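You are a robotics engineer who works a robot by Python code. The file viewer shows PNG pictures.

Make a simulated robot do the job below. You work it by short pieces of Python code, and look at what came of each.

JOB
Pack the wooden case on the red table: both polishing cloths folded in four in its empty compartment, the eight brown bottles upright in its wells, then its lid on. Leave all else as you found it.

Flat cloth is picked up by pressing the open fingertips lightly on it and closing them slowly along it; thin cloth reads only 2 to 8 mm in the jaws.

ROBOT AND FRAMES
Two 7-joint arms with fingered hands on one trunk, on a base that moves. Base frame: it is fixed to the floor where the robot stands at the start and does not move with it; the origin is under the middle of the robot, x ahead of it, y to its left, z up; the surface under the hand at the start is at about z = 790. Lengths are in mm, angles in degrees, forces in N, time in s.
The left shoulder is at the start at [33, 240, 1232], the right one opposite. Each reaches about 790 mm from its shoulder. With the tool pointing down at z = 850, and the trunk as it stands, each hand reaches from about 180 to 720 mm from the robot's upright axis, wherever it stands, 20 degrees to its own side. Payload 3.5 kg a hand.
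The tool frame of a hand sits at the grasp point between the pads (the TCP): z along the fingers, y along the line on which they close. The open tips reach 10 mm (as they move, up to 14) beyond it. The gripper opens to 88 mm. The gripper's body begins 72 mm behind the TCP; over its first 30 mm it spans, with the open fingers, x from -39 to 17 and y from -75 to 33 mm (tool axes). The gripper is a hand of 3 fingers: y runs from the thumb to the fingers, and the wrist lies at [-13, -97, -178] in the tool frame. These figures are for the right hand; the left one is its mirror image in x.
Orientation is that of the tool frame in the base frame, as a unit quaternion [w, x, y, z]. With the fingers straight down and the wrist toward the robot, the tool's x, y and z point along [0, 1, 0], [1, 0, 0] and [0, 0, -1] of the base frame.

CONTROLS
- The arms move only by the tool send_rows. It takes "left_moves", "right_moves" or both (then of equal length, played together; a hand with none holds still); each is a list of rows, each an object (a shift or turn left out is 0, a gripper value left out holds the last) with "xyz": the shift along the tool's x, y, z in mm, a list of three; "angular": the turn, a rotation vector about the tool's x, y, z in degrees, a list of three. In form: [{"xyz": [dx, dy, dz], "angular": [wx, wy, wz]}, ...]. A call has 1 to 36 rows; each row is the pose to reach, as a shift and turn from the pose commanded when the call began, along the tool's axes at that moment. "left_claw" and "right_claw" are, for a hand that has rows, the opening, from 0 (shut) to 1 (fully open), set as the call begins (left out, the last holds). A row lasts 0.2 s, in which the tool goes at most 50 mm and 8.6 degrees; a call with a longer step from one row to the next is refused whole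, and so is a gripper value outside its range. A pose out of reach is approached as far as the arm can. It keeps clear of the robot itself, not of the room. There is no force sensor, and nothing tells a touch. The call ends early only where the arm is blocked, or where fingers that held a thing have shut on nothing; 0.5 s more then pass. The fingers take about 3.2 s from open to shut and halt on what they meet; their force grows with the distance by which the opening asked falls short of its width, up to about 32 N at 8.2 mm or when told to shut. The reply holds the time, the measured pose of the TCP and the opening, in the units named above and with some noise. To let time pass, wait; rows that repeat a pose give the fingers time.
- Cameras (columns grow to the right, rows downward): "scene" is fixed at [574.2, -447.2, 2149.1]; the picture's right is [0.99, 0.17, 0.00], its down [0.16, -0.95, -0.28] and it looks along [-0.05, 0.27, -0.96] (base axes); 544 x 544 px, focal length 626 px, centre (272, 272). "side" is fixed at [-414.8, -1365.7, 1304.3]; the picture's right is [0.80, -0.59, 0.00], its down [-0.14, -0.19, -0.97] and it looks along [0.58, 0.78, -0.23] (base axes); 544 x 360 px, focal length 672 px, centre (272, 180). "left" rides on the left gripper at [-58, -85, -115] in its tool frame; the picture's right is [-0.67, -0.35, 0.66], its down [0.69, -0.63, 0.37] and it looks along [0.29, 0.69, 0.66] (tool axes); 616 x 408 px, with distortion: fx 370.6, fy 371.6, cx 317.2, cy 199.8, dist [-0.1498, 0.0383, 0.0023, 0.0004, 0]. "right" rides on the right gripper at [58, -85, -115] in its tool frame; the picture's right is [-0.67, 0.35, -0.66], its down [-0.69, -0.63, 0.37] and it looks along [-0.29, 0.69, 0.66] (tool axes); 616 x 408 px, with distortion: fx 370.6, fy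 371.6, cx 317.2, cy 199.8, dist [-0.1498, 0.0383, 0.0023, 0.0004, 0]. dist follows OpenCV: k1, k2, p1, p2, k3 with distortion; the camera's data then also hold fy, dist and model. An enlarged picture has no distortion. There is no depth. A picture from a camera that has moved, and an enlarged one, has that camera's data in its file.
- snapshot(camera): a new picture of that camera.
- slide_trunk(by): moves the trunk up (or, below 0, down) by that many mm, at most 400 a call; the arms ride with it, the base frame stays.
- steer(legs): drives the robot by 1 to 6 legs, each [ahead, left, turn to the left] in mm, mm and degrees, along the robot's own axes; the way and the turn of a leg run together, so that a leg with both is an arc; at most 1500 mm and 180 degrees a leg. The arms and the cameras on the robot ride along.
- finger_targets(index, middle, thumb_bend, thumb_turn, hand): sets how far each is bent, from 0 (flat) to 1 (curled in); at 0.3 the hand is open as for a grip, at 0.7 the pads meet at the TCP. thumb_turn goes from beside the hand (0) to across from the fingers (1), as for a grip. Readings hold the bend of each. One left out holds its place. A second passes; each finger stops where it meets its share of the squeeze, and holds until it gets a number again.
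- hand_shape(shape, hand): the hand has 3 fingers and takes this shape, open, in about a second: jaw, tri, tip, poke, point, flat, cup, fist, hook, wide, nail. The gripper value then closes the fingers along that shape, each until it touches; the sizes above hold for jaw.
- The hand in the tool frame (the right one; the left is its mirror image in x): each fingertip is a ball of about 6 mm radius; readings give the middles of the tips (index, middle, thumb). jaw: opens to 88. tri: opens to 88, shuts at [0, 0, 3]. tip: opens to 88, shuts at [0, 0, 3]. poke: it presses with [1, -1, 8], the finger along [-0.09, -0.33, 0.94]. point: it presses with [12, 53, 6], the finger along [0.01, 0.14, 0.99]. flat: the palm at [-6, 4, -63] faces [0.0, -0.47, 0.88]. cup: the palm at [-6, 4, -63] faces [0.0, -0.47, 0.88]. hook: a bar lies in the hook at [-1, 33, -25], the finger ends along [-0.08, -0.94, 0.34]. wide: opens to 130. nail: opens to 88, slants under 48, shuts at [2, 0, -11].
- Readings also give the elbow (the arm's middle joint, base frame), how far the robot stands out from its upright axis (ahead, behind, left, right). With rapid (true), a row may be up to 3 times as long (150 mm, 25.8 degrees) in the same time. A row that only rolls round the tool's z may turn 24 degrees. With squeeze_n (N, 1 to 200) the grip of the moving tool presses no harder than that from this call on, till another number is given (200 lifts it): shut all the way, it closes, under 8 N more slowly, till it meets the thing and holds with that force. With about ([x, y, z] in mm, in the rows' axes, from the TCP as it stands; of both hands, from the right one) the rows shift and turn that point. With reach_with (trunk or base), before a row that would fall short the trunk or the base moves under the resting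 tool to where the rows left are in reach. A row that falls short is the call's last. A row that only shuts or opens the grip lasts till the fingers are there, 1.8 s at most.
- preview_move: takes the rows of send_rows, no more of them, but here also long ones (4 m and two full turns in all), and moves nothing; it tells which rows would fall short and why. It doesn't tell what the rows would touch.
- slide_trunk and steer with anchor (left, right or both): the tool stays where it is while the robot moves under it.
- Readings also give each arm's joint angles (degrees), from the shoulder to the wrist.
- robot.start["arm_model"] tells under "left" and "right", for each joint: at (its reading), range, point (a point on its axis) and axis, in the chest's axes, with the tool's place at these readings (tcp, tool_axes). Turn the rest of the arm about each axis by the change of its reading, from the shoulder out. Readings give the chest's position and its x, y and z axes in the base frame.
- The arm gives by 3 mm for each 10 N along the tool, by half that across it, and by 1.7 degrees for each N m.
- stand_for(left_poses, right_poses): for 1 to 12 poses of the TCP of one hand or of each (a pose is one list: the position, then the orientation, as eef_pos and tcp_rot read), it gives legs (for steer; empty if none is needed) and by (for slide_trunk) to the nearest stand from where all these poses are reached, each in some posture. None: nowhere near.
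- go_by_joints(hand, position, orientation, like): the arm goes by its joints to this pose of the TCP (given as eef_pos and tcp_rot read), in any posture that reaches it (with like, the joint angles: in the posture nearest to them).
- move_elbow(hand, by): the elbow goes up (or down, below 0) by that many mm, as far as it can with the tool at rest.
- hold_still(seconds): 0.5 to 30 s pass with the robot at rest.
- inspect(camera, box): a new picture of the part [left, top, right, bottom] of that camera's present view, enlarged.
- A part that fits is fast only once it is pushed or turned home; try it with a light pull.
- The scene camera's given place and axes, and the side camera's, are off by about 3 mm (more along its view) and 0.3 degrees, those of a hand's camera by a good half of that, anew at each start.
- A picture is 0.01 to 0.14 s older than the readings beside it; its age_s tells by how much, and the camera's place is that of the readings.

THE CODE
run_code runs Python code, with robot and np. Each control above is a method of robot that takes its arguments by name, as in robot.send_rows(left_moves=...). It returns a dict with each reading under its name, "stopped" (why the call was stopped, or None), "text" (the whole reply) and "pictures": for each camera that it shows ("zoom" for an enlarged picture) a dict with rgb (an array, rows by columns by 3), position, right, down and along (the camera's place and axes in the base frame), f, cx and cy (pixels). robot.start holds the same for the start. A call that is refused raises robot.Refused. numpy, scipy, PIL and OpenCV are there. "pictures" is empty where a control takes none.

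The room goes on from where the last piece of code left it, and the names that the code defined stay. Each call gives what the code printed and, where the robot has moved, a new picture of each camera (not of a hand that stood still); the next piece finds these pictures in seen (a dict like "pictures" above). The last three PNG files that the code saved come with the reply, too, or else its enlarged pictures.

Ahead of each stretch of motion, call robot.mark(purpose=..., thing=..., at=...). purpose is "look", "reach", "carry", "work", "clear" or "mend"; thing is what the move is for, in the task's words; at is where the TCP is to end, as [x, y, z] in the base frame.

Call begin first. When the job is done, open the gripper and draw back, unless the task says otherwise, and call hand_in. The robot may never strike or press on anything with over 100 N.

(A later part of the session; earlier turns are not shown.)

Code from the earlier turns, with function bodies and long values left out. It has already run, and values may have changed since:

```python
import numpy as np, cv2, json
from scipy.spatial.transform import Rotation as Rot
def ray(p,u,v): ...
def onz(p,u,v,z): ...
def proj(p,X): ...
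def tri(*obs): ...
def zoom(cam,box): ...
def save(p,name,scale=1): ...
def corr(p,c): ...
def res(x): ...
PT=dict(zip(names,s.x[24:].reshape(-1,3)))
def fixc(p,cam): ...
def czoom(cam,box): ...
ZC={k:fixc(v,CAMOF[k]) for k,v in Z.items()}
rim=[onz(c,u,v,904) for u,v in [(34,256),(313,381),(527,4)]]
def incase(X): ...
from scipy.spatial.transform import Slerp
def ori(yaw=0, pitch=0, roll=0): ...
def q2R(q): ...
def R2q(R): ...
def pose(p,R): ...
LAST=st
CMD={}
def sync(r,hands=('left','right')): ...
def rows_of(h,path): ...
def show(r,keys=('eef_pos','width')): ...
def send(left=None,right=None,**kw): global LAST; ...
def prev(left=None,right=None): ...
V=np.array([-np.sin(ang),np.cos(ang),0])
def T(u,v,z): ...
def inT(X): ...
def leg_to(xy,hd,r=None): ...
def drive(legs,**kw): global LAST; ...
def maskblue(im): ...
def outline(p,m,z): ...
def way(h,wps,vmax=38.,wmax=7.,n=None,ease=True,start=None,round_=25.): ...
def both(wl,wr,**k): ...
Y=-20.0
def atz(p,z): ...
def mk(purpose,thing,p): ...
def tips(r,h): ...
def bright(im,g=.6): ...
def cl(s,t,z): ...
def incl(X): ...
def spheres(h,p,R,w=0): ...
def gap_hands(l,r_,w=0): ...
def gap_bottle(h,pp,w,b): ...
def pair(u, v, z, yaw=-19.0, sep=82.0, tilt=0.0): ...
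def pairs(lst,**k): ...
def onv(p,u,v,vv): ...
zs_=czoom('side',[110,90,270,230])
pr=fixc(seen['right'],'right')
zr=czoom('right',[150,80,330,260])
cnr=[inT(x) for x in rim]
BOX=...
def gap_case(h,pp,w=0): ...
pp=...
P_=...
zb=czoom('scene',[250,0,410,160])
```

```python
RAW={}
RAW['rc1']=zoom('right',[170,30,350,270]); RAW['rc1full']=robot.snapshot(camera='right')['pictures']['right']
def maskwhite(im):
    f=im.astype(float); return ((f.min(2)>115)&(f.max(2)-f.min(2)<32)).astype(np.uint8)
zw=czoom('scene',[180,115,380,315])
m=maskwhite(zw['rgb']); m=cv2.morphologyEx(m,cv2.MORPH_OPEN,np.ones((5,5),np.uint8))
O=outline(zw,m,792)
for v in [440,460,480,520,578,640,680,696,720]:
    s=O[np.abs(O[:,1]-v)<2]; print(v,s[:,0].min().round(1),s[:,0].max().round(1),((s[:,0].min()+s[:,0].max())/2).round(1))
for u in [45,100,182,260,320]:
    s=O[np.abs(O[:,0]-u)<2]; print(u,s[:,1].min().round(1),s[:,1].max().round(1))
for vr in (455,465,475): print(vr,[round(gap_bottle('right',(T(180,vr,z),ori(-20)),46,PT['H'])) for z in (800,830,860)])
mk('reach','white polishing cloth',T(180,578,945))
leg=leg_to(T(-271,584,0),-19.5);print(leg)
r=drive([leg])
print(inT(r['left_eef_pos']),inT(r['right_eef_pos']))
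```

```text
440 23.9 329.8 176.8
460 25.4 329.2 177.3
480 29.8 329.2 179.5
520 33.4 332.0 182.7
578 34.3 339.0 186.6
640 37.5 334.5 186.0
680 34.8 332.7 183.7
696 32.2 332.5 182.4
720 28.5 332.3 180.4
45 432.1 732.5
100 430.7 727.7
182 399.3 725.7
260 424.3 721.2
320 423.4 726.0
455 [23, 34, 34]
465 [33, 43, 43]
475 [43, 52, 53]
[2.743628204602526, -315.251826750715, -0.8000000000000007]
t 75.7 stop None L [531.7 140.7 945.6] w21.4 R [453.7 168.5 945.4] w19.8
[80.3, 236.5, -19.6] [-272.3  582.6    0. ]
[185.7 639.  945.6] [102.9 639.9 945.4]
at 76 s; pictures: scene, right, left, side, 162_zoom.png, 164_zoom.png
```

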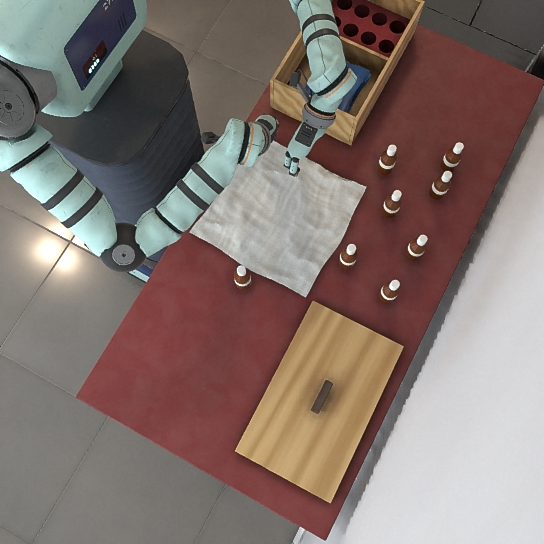

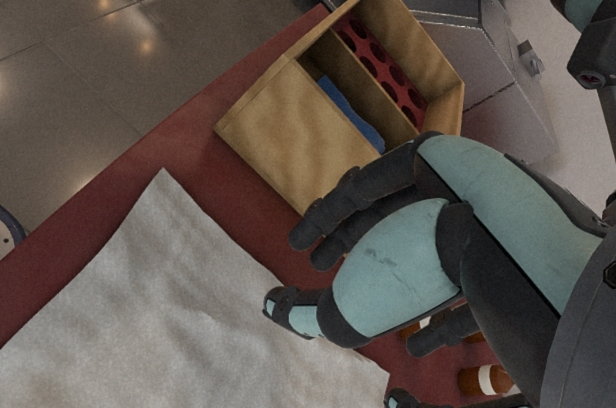

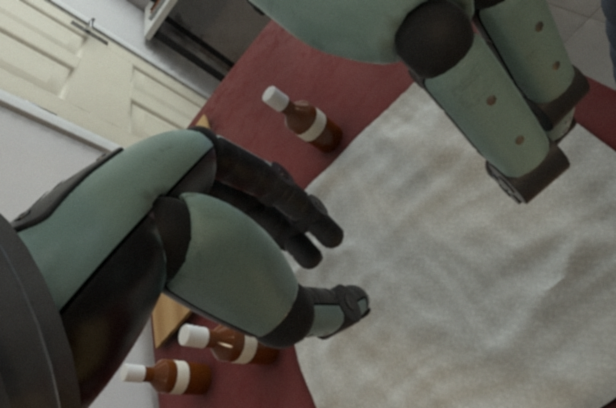

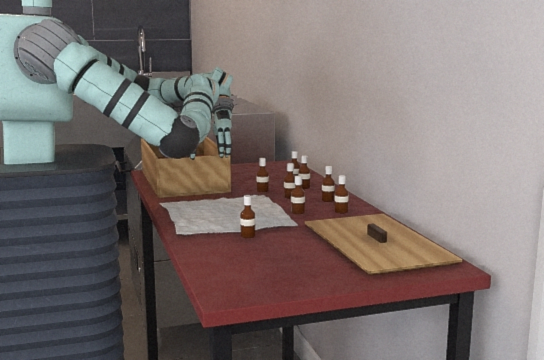

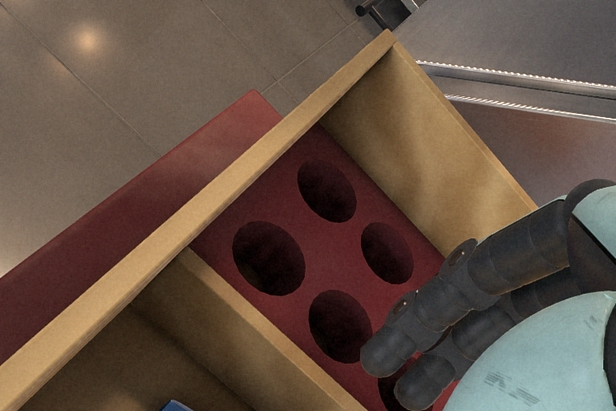

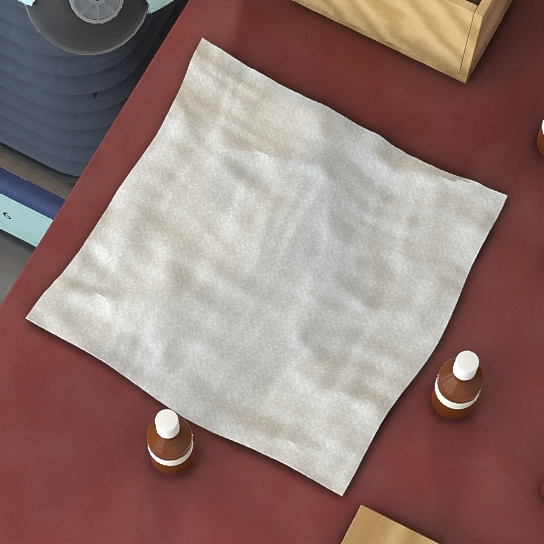

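```python
gl=T(183,696,0);gr=T(181,463,0)
mk('reach','white polishing cloth',atz(gl,800))
pp=both([(T(186,690,945),ori(-60)),(atz(gl,900),ori(Y-3)),(atz(gl,850),ori(Y)),(atz(gl,807),ori(Y))],[(T(140,530,950),ori(25)),(atz(gr,915),ori(Y+3)),(atz(gr,850),ori(Y)),(atz(gr,807),ori(Y))])
print([round(gap_hands(a,b,46)) for a,b in zip(pp['left'],pp['right'])],min(gap_bottle('right',a,46,PT['H']) for a in pp['right']),min(gap_case('left',a,46) for a in pp['left']))
print(prev(**pp).split('\n')[:2])
r=send(**pp,left_claw=.52,right_claw=.52)
for h in ('left','right'): print(CMD[h][0],r[h+'_fingertips'],inT(r[h+'_elbow']),r[h+'_joint angles'])
for h in ('left','right'):
    p=fixc(robot.snapshot(camera=h)['pictures'][h],h); print(h,{n:proj(p,PT[n]) for n in ['F','D','A','w1','w2','H']})
```

```text
[28, 25, 22, 20, 18, 37, 55, 74, 93, 113, 101, 88, 75, 67, 61, 61, 61] 32.20038907492763 56.82632398153822
['every row is in reach', 'left fingertips at the last pose, as now bent (base frame): [[561.0, 186.0, 804.0], [565.0, 200.0, 804.0], [532.0, 202.0, 805.0]]']
t 79.7 stop None L [547.5 196.  807.1] w44.6 R [470.  -23.5 807. ] w43.9
[547.7 195.5 807. ] [[-5.9, 28.3, 3.6], [9.0, 27.6, 1.7], [-0.1, -30.0, 2.0]] [ -81.1  945.1 1001. ] [30.0, 31.1, -51.8, 101.1, 32.3, -86.3, 87.6]
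[469.9 -24.2 807. ] [[4.5, 28.9, 2.5], [-9.5, 29.0, 2.9], [0.5, -28.9, 2.0]] [-92.4 225.2 996. ] [28.8, 30.2, -49.8, 101.1, 32.1, -87.2, 86.6]
left {'F': array([ 295.2, -181.5]), 'D': array([142.7,  16.4]), 'A': array([ 71.9, 149.7]), 'w1': array([239.1, 150.1]), 'w2': array([ 559.4, -213.8]), 'H': array([  7029275.3, -10069232.1])}
right {'F': array([411.8, -82.8]), 'D': array([ 252.8, -335.8]), 'A': array([ -773.5, -2829.8]), 'w1': array([  79.8, -201.4]), 'w2': array([398.5, 156.4]), 'H': array([582.8, 321.4])}
at 80 s; pictures: scene, right, left, side
```

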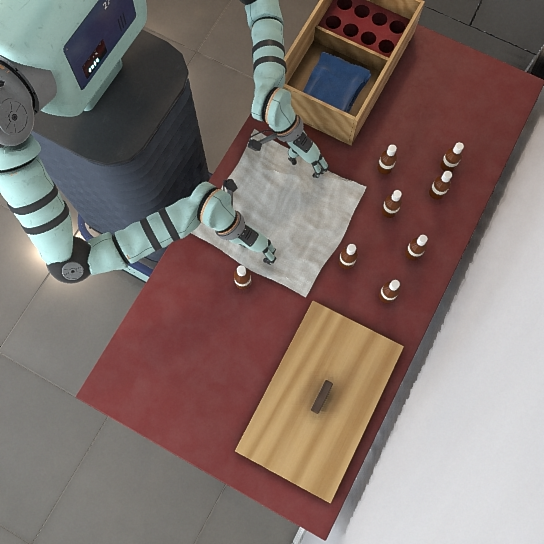

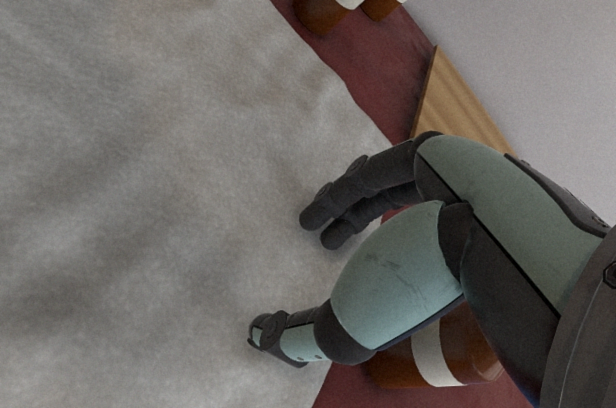

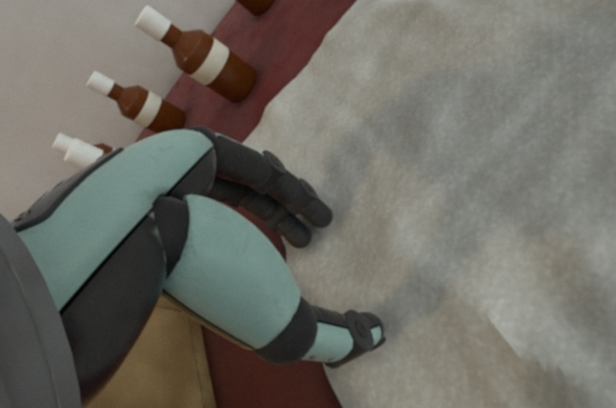

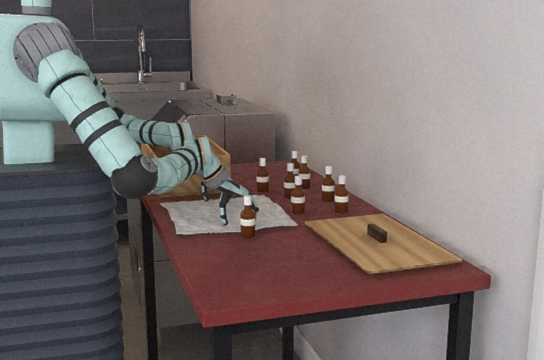

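```python
RAW['L2']=zoom('left',[20,0,280,190])
r=send(left=[(atz(gl,z),ori(Y)) for z in (802.5,799.6)],right=[(atz(gr,z),ori(Y)) for z in (802.5,799.6)])
for h in ('left','right'): print(CMD[h][0],r[h+'_fingertips'],tips(r,h)[:,2])
ok=all(r[h+'_eef_pos'][2]>799.9 for h in ('left','right'))
print(ok)
if ok:
    mk('work','white polishing cloth: pinch its middle line',atz(gl,800))
    r=send(left=[(atz(gl,799.6),ori(Y))]*2,right=[(atz(gr,799.6),ori(Y))]*2,left_claw=0,right_claw=0,squeeze_n=7)
    for h in ('left','right'): print(CMD[h][0],r[h+'_fingertips'],tips(r,h)[:,2])
zw=czoom('scene',[180,115,380,315]); save(zw,'a.png')
save(zoom('left',[230,180,420,380])['rgb'],'b.png');save(zoom('right',[170,170,390,380])['rgb'],'c.png')
```

```text
t 80.4 stop None L [548.1 196.  800.2] w44.6 R [469.8 -23.2 800.5] w43.9
[547.7 195.5 799.6] [[-5.9, 28.3, 3.6], [9.0, 27.6, 1.7], [-0.1, -30.0, 2.0]] [796.6 798.6 798.1]
[469.9 -24.2 799.6] [[4.5, 28.9, 2.5], [-9.5, 29.0, 2.9], [0.5, -28.9, 2.0]] [797.9 797.6 798.6]
True
t 83.1 stop None L [547.6 196.1 801.6] w0.0 R [469.7 -23.  801.8] w0.0
[547.7 195.5 799.6] [[-5.5, -4.3, 1.2], [9.5, 4.9, 3.9], [-0.8, -10.1, 3.3]] [800.4 797.7 798.3]
[469.9 -24.2 799.6] [[5.9, 0.6, 2.7], [-10.1, 1.4, 4.1], [0.6, -8.9, 3.8]] [799.1 797.7 798. ]
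at 83 s; pictures: scene, right, left, side, a.png, b.png, c.png
```

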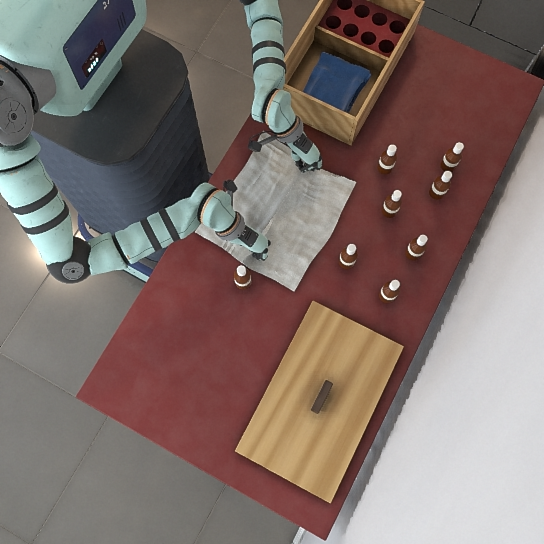

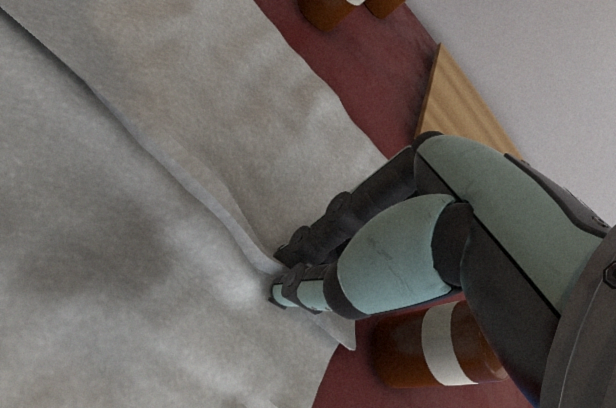

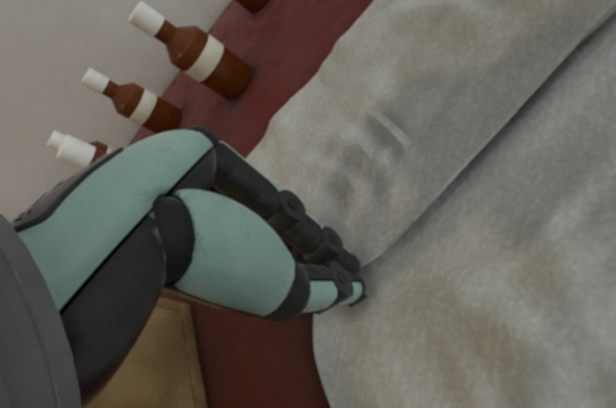

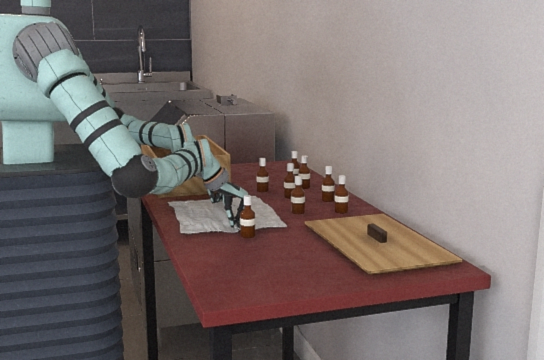

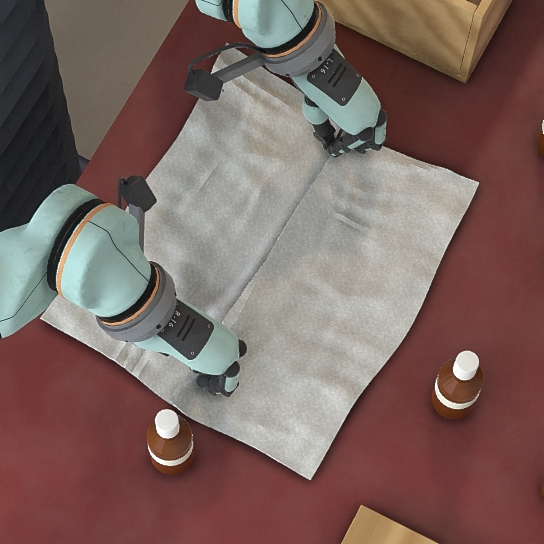

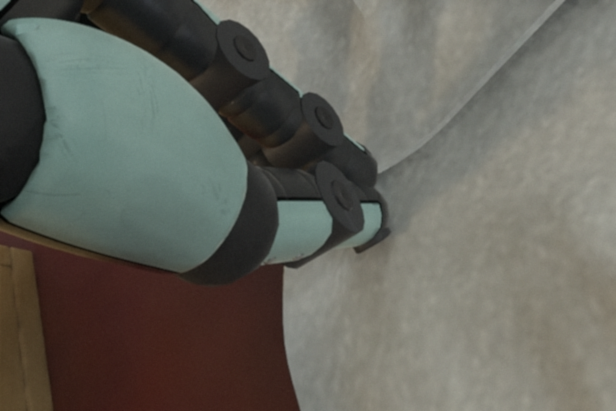

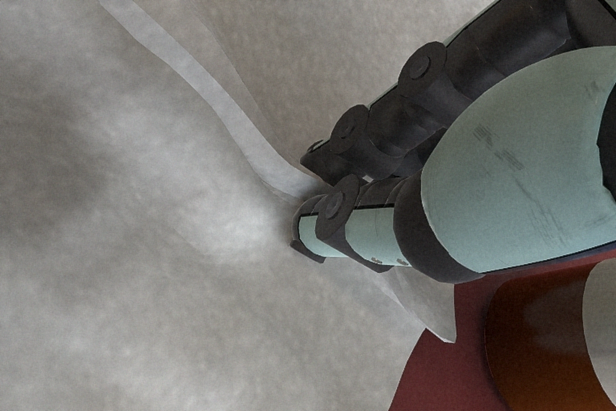

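```python
print([inT(onz(zw,u,v,792))[:2] for u,v in [(479,183),(311,480),(40,318),(228,42)]])
mk('work','white polishing cloth: first fold, lift by the middle line',T(235,714,955))
pp=both([(T(183,698,815),ori(Y)),(T(188,708,870),ori(Y)),(T(205,714,925),ori(Y)),(T(235,715,955),ori(Y))],[(T(181,464,815),ori(Y)),(T(186,472,870),ori(Y)),(T(203,476,925),ori(Y)),(T(231,477,955),ori(Y))],vmax=18)
r=send(**pp)
for h in ('left','right'): print(r[h+'_fingertips'])
zs_=czoom('side',[165,130,325,250]);save(zs_,'a.png')
zw=czoom('scene',[180,115,380,315]); save(zw,'b.png')
```

```text
[array([304.9, 726. ]), array([300.7, 423.3]), array([ 34.1, 439.1]), array([ 49.6, 741.7])]
t 86.0 stop None L [603.8 197.4 954.9] w0.0 R [521.7 -26.1 955. ] w0.0
[[-4.5, 2.0, 3.2], [9.1, 2.1, 3.1], [0.7, -4.7, 2.4]]
[[5.9, 0.6, 2.7], [-10.1, 1.4, 4.1], [-1.0, -8.6, 4.3]]
at 87 s; pictures: scene, right, left, side, a.png, b.png
```

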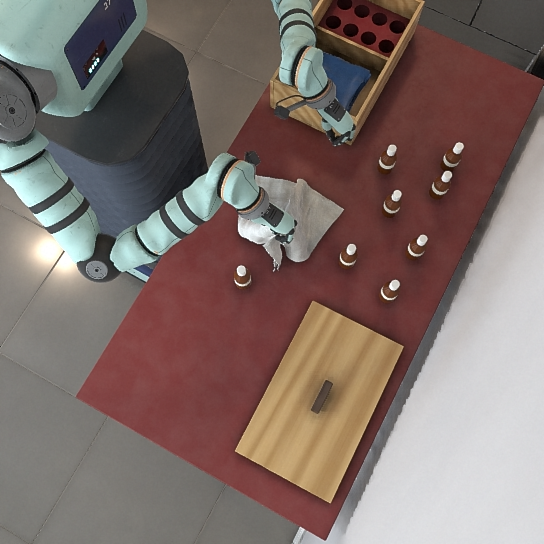

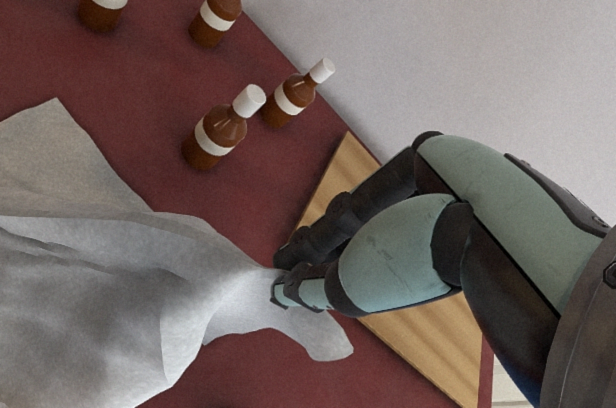

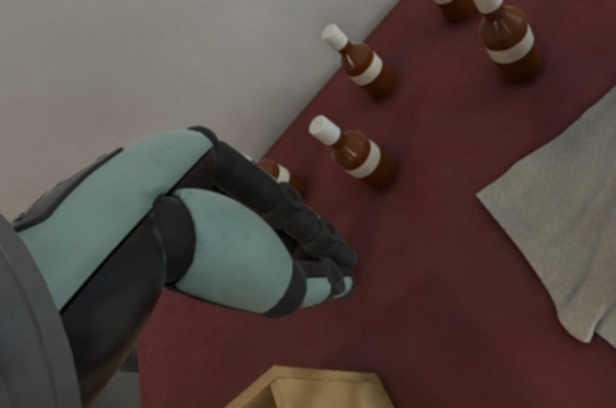

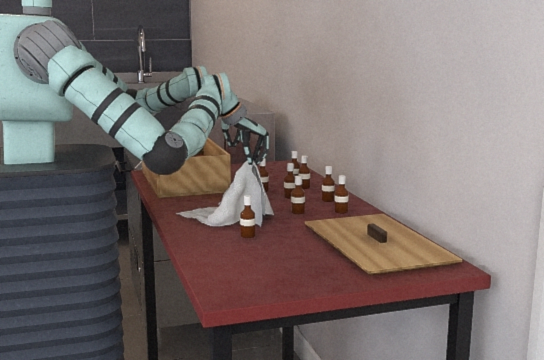

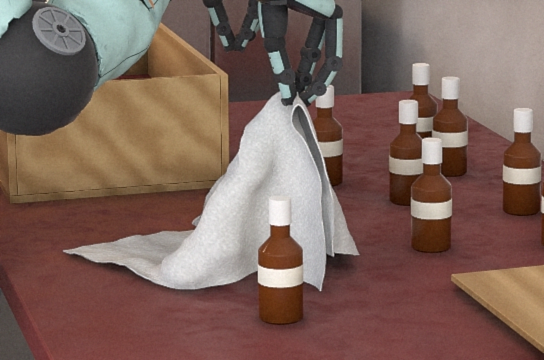

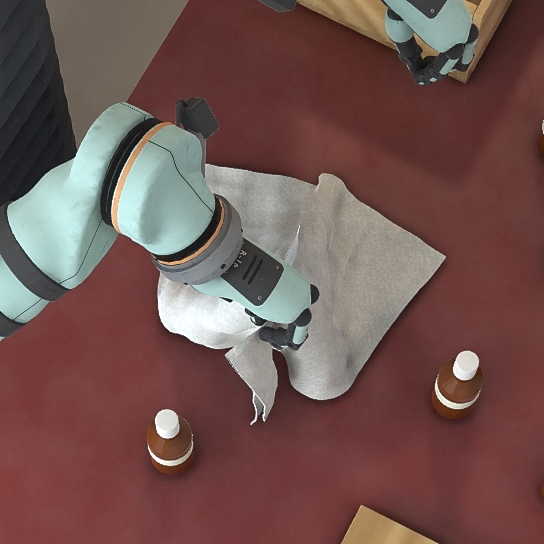

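```python
pl=fixc(robot.snapshot(camera='left')['pictures']['left'],'left')
far=inT(onz(zw,445,257,792)); near=inT(onz(zs_,63,251,792)); print('far',far,inT(onz(pl,476,194,792)),'near',near)
print('bump',tri((zw,326,174),(pl,586,343)),inT(tri((zw,326,174),(pl,586,343))[0]))
for q in [(316,185),(260,173),(206,165),(345,190),(300,225),(296,260)]: print(q,inT(onz(zw,*q,794)))
save(zoom('scene',[250,150,350,250]),'a.png');save(bright(zoom('left',[450,120,616,380])['rgb']),'b.png');save(bright(zoom('right',[0,80,300,408])['rgb']),'c.png')
```

```text
far [309.7 650.8 792. ] [312.2 649.8 792. ] near [ 52.4 620.5 792. ]
bump (array([538.4, 168.9, 794.1]), [2.9, 2.9]) [182.9 667.9 794.1]
(316, 185) [182.4 656.5 794. ]
(260, 173) [134.6 643.5 794. ]
(206, 165) [ 90.  627.9 794. ]
(345, 190) [206.5 664.3 794. ]
(300, 225) [187.6 617.2 794. ]
(296, 260) [199.7 587.3 794. ]
at 87 s; pictures: a.png, b.png, c.png
```

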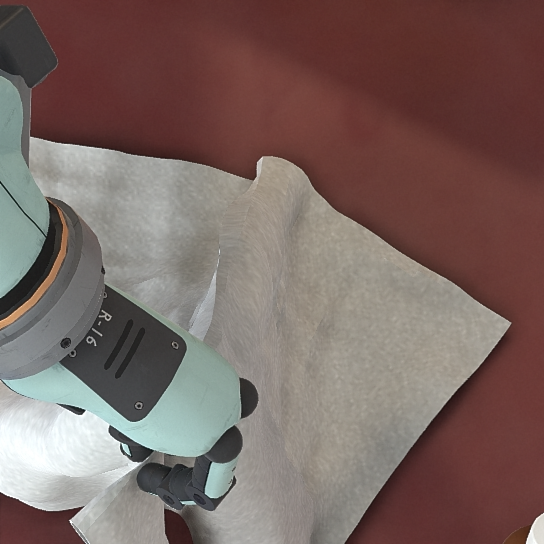

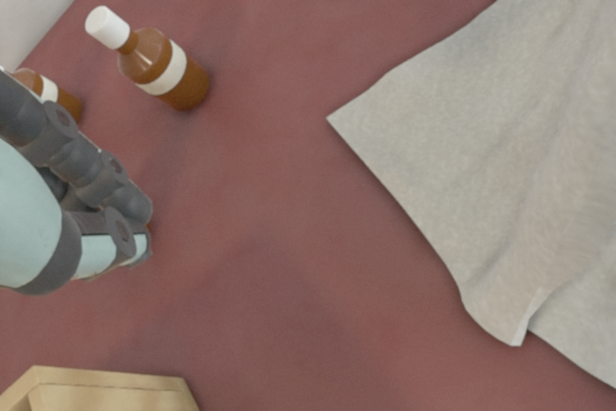

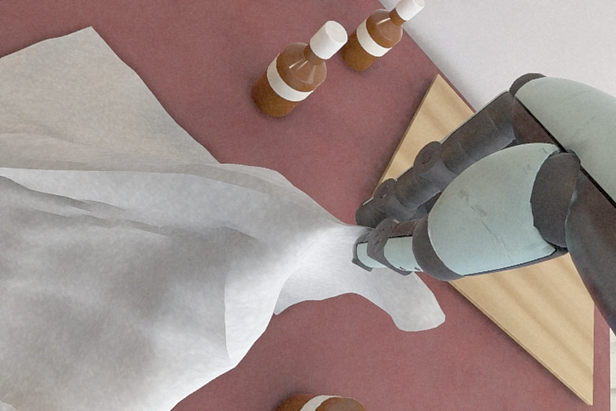

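```python
gl=T(186,626,0); yl=-13
mk('mend','white polishing cloth: left pinch slipped',atz(gl,800))
pth=way('left',[(T(205,665,890),ori(-16)),(atz(gl,840),ori(yl)),(atz(gl,808),ori(yl))],vmax=22)+[(atz(gl,803),ori(yl)),(atz(gl,799.5),ori(yl))]
print(len(pth),[round(gap_hands(a,CMD['right'],58)) for a in pth])
r=send(left=pth,left_claw=.64)
print(CMD['left'][0],r['left_fingertips'],tips(r,'left')[:,2])
save(bright(zoom('left',[200,130,480,408])['rgb'],.8),'b.png')
zw=czoom('scene',[200,135,360,295]); save(zw,'a.png')
```

```text
12 [58, 48, 42, 41, 45, 49, 46, 50, 58, 63, 66, 69]
t 89.4 stop None L [528.  128.3 800.4] w55.8 R [521.5 -26.8 955.5] w0.0
[527.7 128.3 799.5] [[-4.0, 33.0, 3.0], [9.6, 33.2, 3.3], [-0.3, -34.8, 1.9]] [797.4 797.1 798.5]
at 89 s; pictures: scene, left, side, b.png, a.png
```

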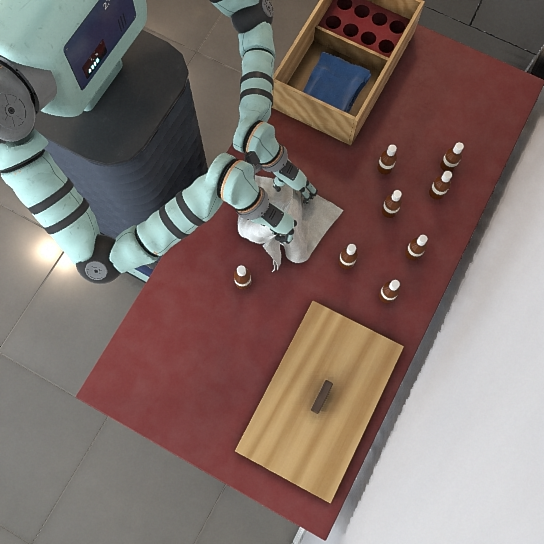

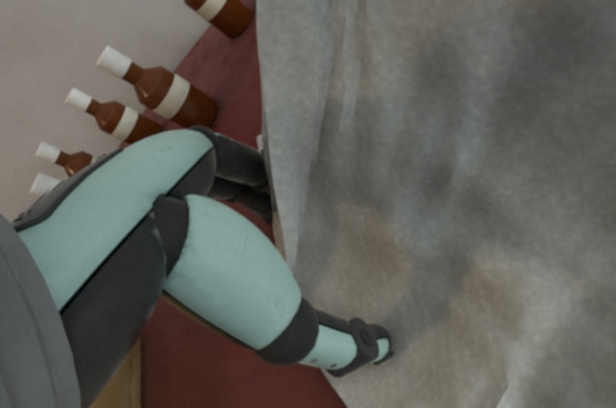

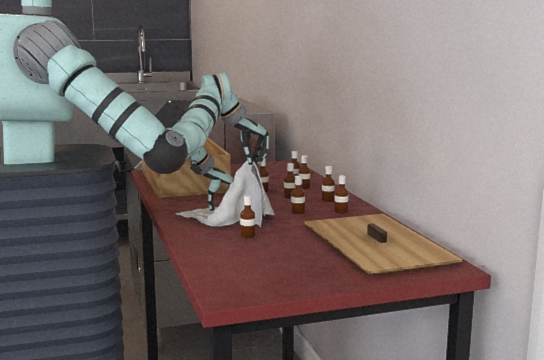

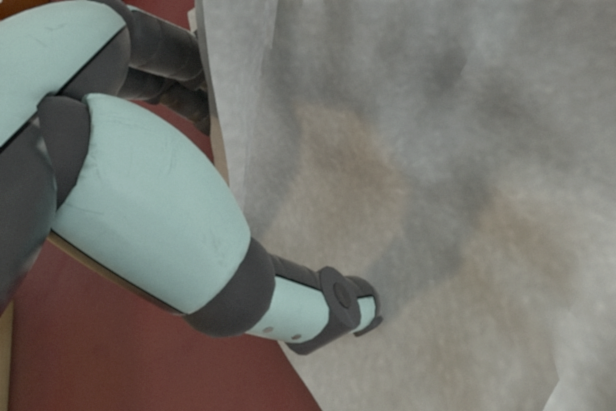

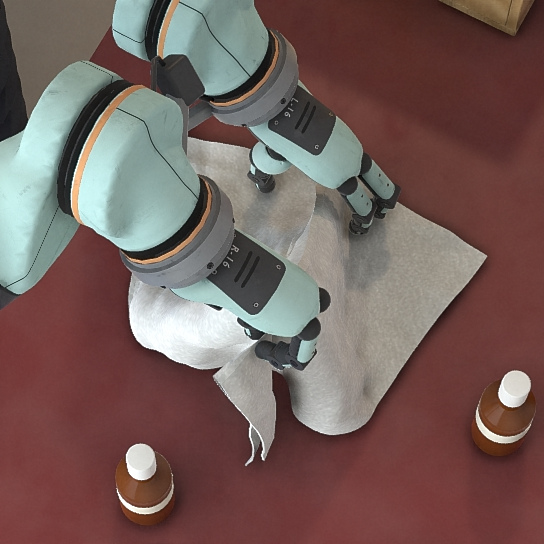

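```python
r=send(left=[(atz(gl,799.8),ori(yl))]*2,left_claw=0,squeeze_n=7.5)
print(r['left_fingertips'],tips(r,'left')[:,2])
save(bright(zoom('left',[200,130,480,408])['rgb'],.8),'b.png')
zw=czoom('scene',[200,135,360,295]); save(zw,'a.png')
zs_=czoom('side',[165,160,295,240]);save(zs_,'c.png')
```

```text
t 92.4 stop None L [527.8 128.6 801.4] w0.0 R [521.5 -26.7 955.5] w0.0
[[-5.6, 1.2, 3.5], [8.7, 2.1, 4.2], [0.4, -11.5, 4.1]] [797.9 797.2 797.3]
at 93 s; pictures: scene, left, side, b.png, a.png, c.png
```

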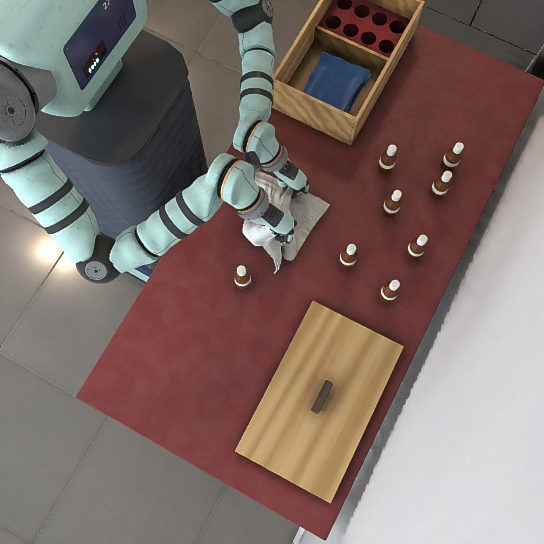

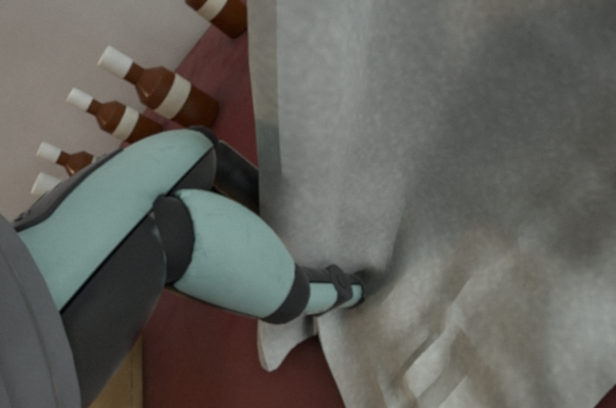

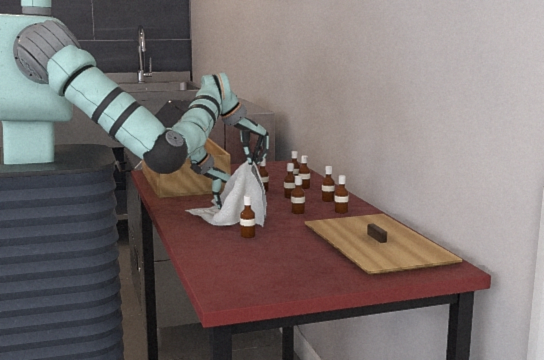

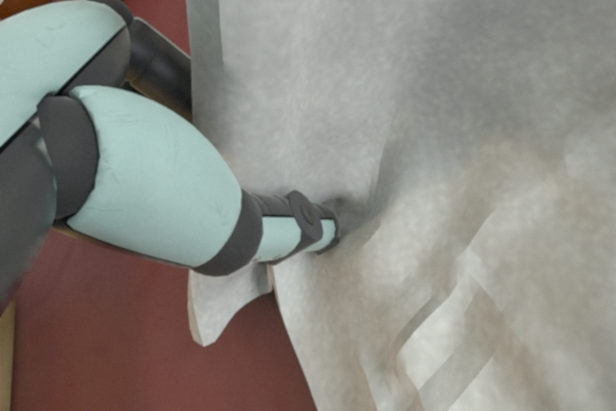

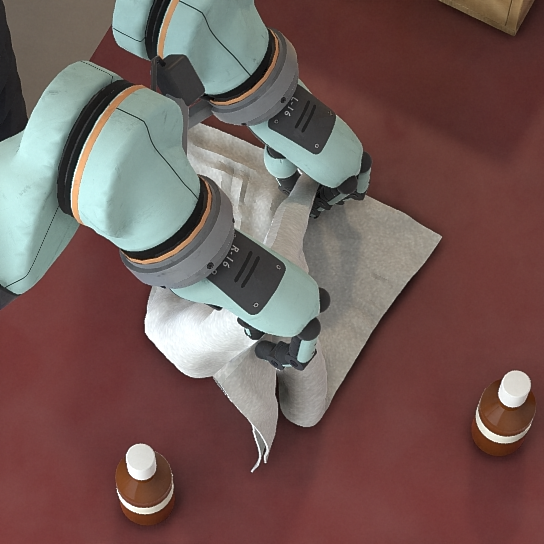

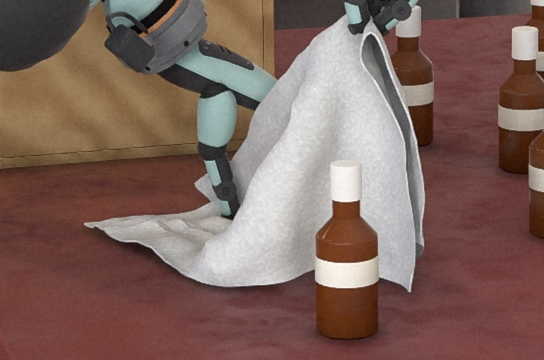

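```python
print('near',inT(onz(zs_,84,225,793)),'far',inT(onz(zw,441,236,792)))
pR=CMD['right'][0];p0=CMD['left'][0];d0=p0-pR;rad=np.linalg.norm(d0);print(rad)
d1=T(235,696,942)-pR;d1*= (rad-2)/np.linalg.norm(d1)
print(ori(-20,0,20).apply([0,0,1])@V)
rollsign=np.sign(ori(-20,0,20).apply([0,0,1])@V)
wps=[]
for f in np.linspace(.15,1,7):
    d=(1-f)*d0+f*d1; d*=(rad-2)/np.linalg.norm(d); wps.append((pR+d,ori(yl+(Y-yl)*f,0,rollsign*18*f)))
pth=way('left',wps,vmax=18)
print(len(pth),[round(gap_hands(a,CMD['right'],0)) for a in pth],prev(left=pth).split('\n')[0])
mk('mend','white polishing cloth: lift the left side level',pth[-1][0])
r=send(left=pth,squeeze_n=9)
print(r['left_fingertips'],inT(r['left_eef_pos']))
zw=czoom('scene',[200,115,380,295]); save(zw,'a.png')
zs_=czoom('side',[175,130,325,245]);save(zs_,'c.png')
```

```text
near [ 81.6 636.9 793. ] far [275.6 646.8 792. ]
219.8022747834972
0.34196805200122843
11 [65, 59, 54, 51, 48, 46, 44, 40, 31, 25, 22] every row is in reach
t 95.3 stop None L [596.7 177.8 941.9] w0.0 R [521.8 -26.6 955.4] w0.0
[[-6.4, -0.5, 3.3], [9.0, 3.4, 4.0], [0.4, -11.5, 4.1]] [235.1 695.2 941.9]
at 96 s; pictures: scene, left, side, a.png, c.png
```

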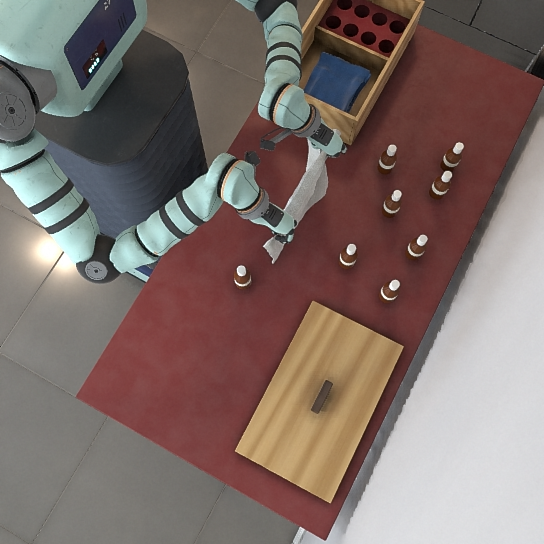

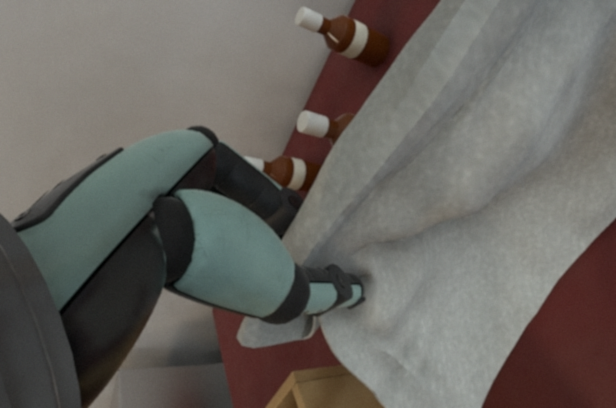

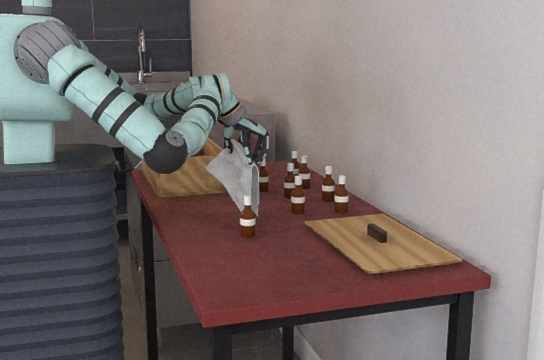

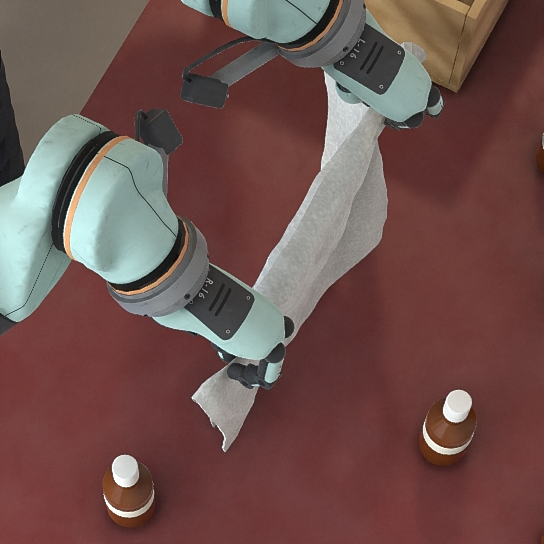

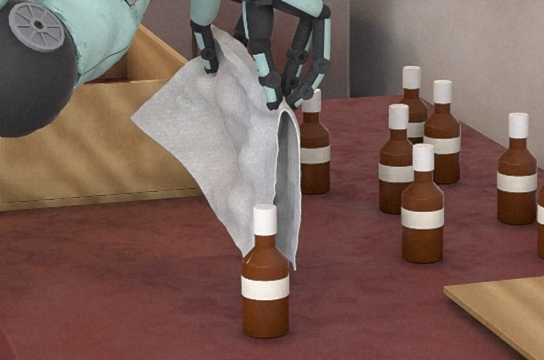

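```python
pr=fixc(robot.snapshot(camera='right')['pictures']['right'],'right'); save(bright(pr['rgb'],.8),'a.png')
for vv in (700,730,760,790): print(onv(zs_,131,117,vv))
print(inT(tri((zw,225,450),(zs_,295,270))[0]),tri((zw,225,450),(zs_,295,270))[1],inT(tri((zw,192,397),(zs_,273,262))[0]))
save(zoom('side',[200,130,290,220]),'b.png');save(zoom('scene',[270,110,370,210]),'c.png')
```

```text
[151.7 700.  895. ]
[157.9 730.  888.2]
[164.1 760.  881.4]
[170.2 790.  874.6]
[233.  452.8 816.8] [1.7, 1.7] [206.1 469.7 824.4]
at 96 s; pictures: a.png, b.png, c.png
```

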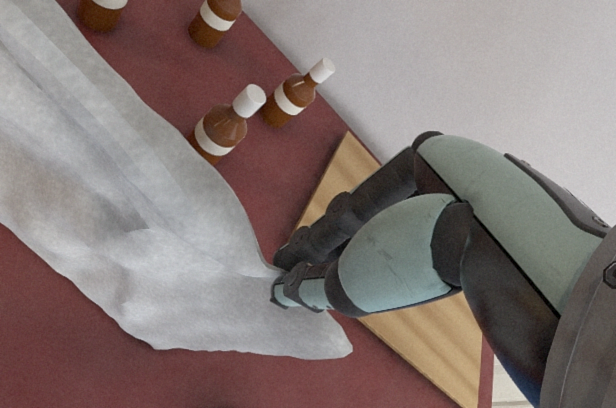

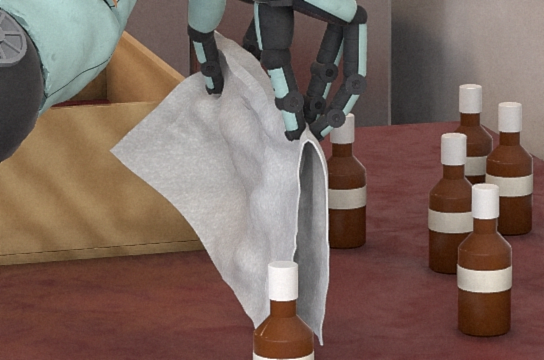

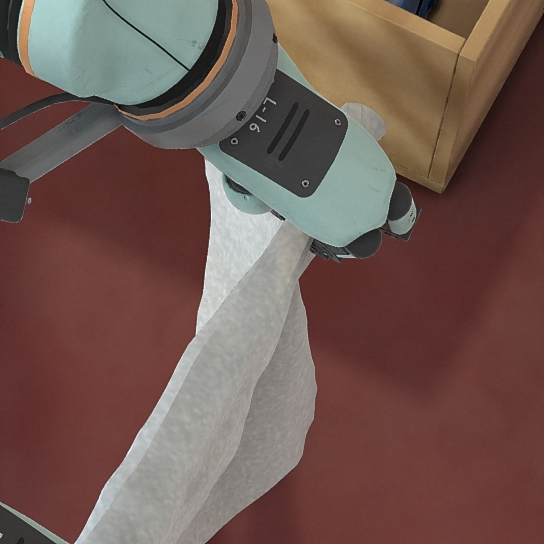

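```python
u0=72
prR=[(130,477,950,0),(u0-4,477,936,0),(u0+6,477,922,-3),(u0+50,477,906,-8),(u0+92,477,878,-14),(u0+122,477,846,-20),(u0+143,477,815,-25)]
prL=[(130,694,930,0),(u0-4,693,908,0),(u0+4,693,894,-3),(u0+39,693,882,-8),(u0+72,693,862,-14),(u0+97,693,838,-20),(u0+114,693,815,-25)]
def joint(wl,wr,vmax=18,round_=15,n=None):
    # both hands pass their waypoints at the same time
    Wl=[CMD['left']]+wl;Wr=[CMD['right']]+wr
    d=np.array([max(max(np.linalg.norm(W[i+1][0]-W[i][0])/vmax,np.degrees((W[i][1].inv()*W[i+1][1]).magnitude())/7) for W in (Wl,Wr)) for i in range(len(wl))])+1e-3
    s=np.r_[0,np.cumsum(d)];L=s[-1];n=n or int(np.ceil(L+1.5));v=np.ones(n);v[0]=.6;v[-1]=.35;v[-2]=.75;ts=np.cumsum(v)/v.sum()*L;ts[-1]=L
    out={}
    for h,W in (('left',Wl),('right',Wr)):
        Pp=np.array([w[0] for w in W]);sl_=Slerp(s,Rot.concatenate([w[1] for w in W]));o=[]
        for t in ts:
            w=min(round_/vmax,t,L-t);tt=t+np.linspace(-w,w,9)
            o.append((np.array([np.interp(tt,s,Pp[:,k]).mean() for k in range(3)]),sl_(min(t,L))))
        out[h]=o
    return out
pp=joint([(T(u,v,z),ori(Y,p,rollsign*(18+p*.2))) for u,v,z,p in prL],[(T(u,v,z),ori(Y,p)) for u,v,z,p in prR])
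print(len(pp['left']),[round(gap_hands(a,b,0)) for a,b in zip(pp['left'],pp['right'])],[round(np.linalg.norm(a[0]-b[0])) for a,b in zip(pp['left'],pp['right'])])
print(prev(**pp).split('\n')[:2],min(gap_case('left',a,0) for a in pp['left']),min(gap_bottle('right',a,0,PT['H']) for a in pp['right']))
mk('work','white polishing cloth: lay it down folded in two',pp['left'][-1][0])
r=send(**pp)
zw=czoom('scene',[180,115,360,295]); save(zw,'a.png')
zs_=czoom('side',[150,150,300,250]);save(zs_,'c.png')
```

```text
22 [22, 23, 24, 24, 25, 26, 27, 28, 29, 30, 30, 30, 30, 29, 29, 29, 29, 29, 29, 30, 30, 30] [218, 218, 218, 218, 218, 218, 218, 218, 218, 218, 218, 218, 218, 218, 217, 217, 217, 218, 218, 218, 218, 218]
['every row is in reach', 'left fingertips at the last pose, as now bent (base frame): [[546.0, 188.0, 811.0], [555.0, 201.0, 812.0], [539.0, 197.0, 816.0]]'] 94.72656317514583 49.96856143815072
t 100.5 stop None L [549.9 192.7 814.6] w0.0 R [506.4 -21.4 815. ] w0.0
at 101 s; pictures: scene, right, left, side, a.png, c.png
```

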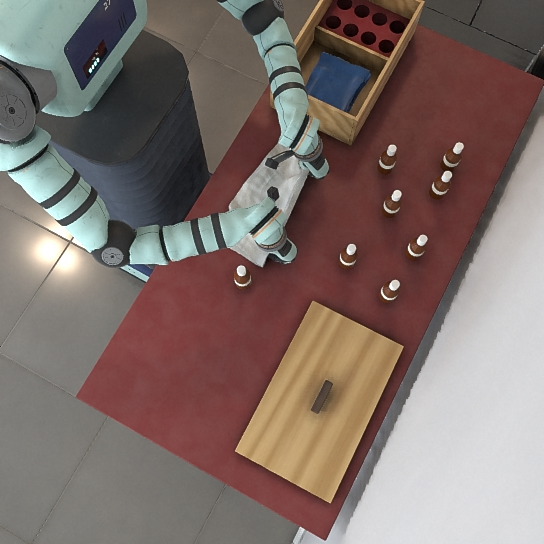

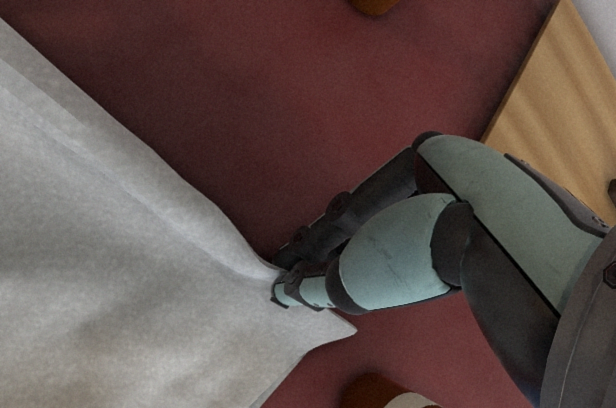

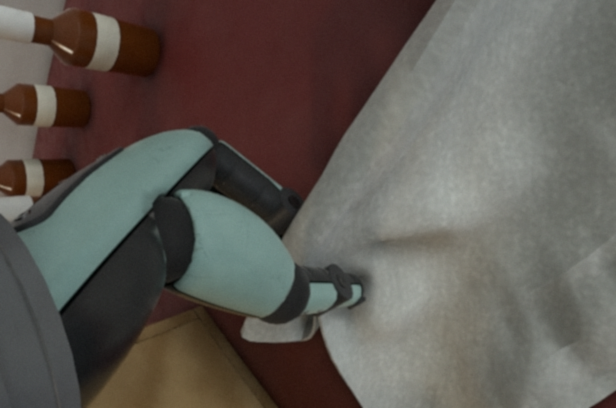

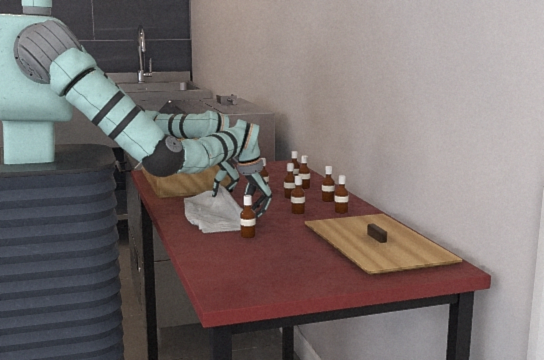

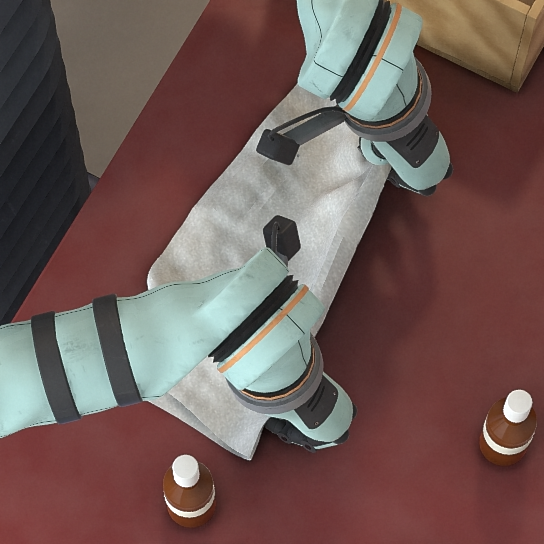

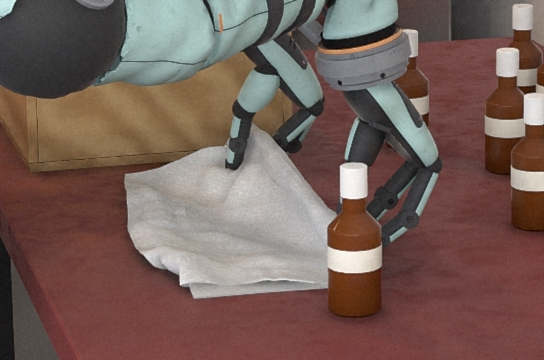

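```python
mk('clear','white polishing cloth',T(215,693,890))
prof=[(1,816,-25),(4,817,-25),(9,819,-25),(16,822,-25),(24,828,-23),(31,840,-19),(36,858,-13),(38,876,-7),(38,887,-2),(38,891,0)]
r=send(left=[(T(186+d,693,z),ori(Y-(25+p)*.6,p,rollsign*13*p/-25)) for d,z,p in prof],right=[(T(215+d*.6-(25+p)*1.2,477,z),ori(Y+(25+p)*.6,p)) for d,z,p in prof],left_claw=.52,right_claw=.52)
zw=czoom('scene',[180,115,360,295]); save(zw,'a.png')
zs_=czoom('side',[160,170,290,250]);save(zs_,'c.png')
```

```text
t 103.1 stop None L [585.4 180.3 890.9] w46.2 R [500.  -18.4 891.6] w45.2
at 103 s; pictures: scene, right, left, side, a.png, c.png
```

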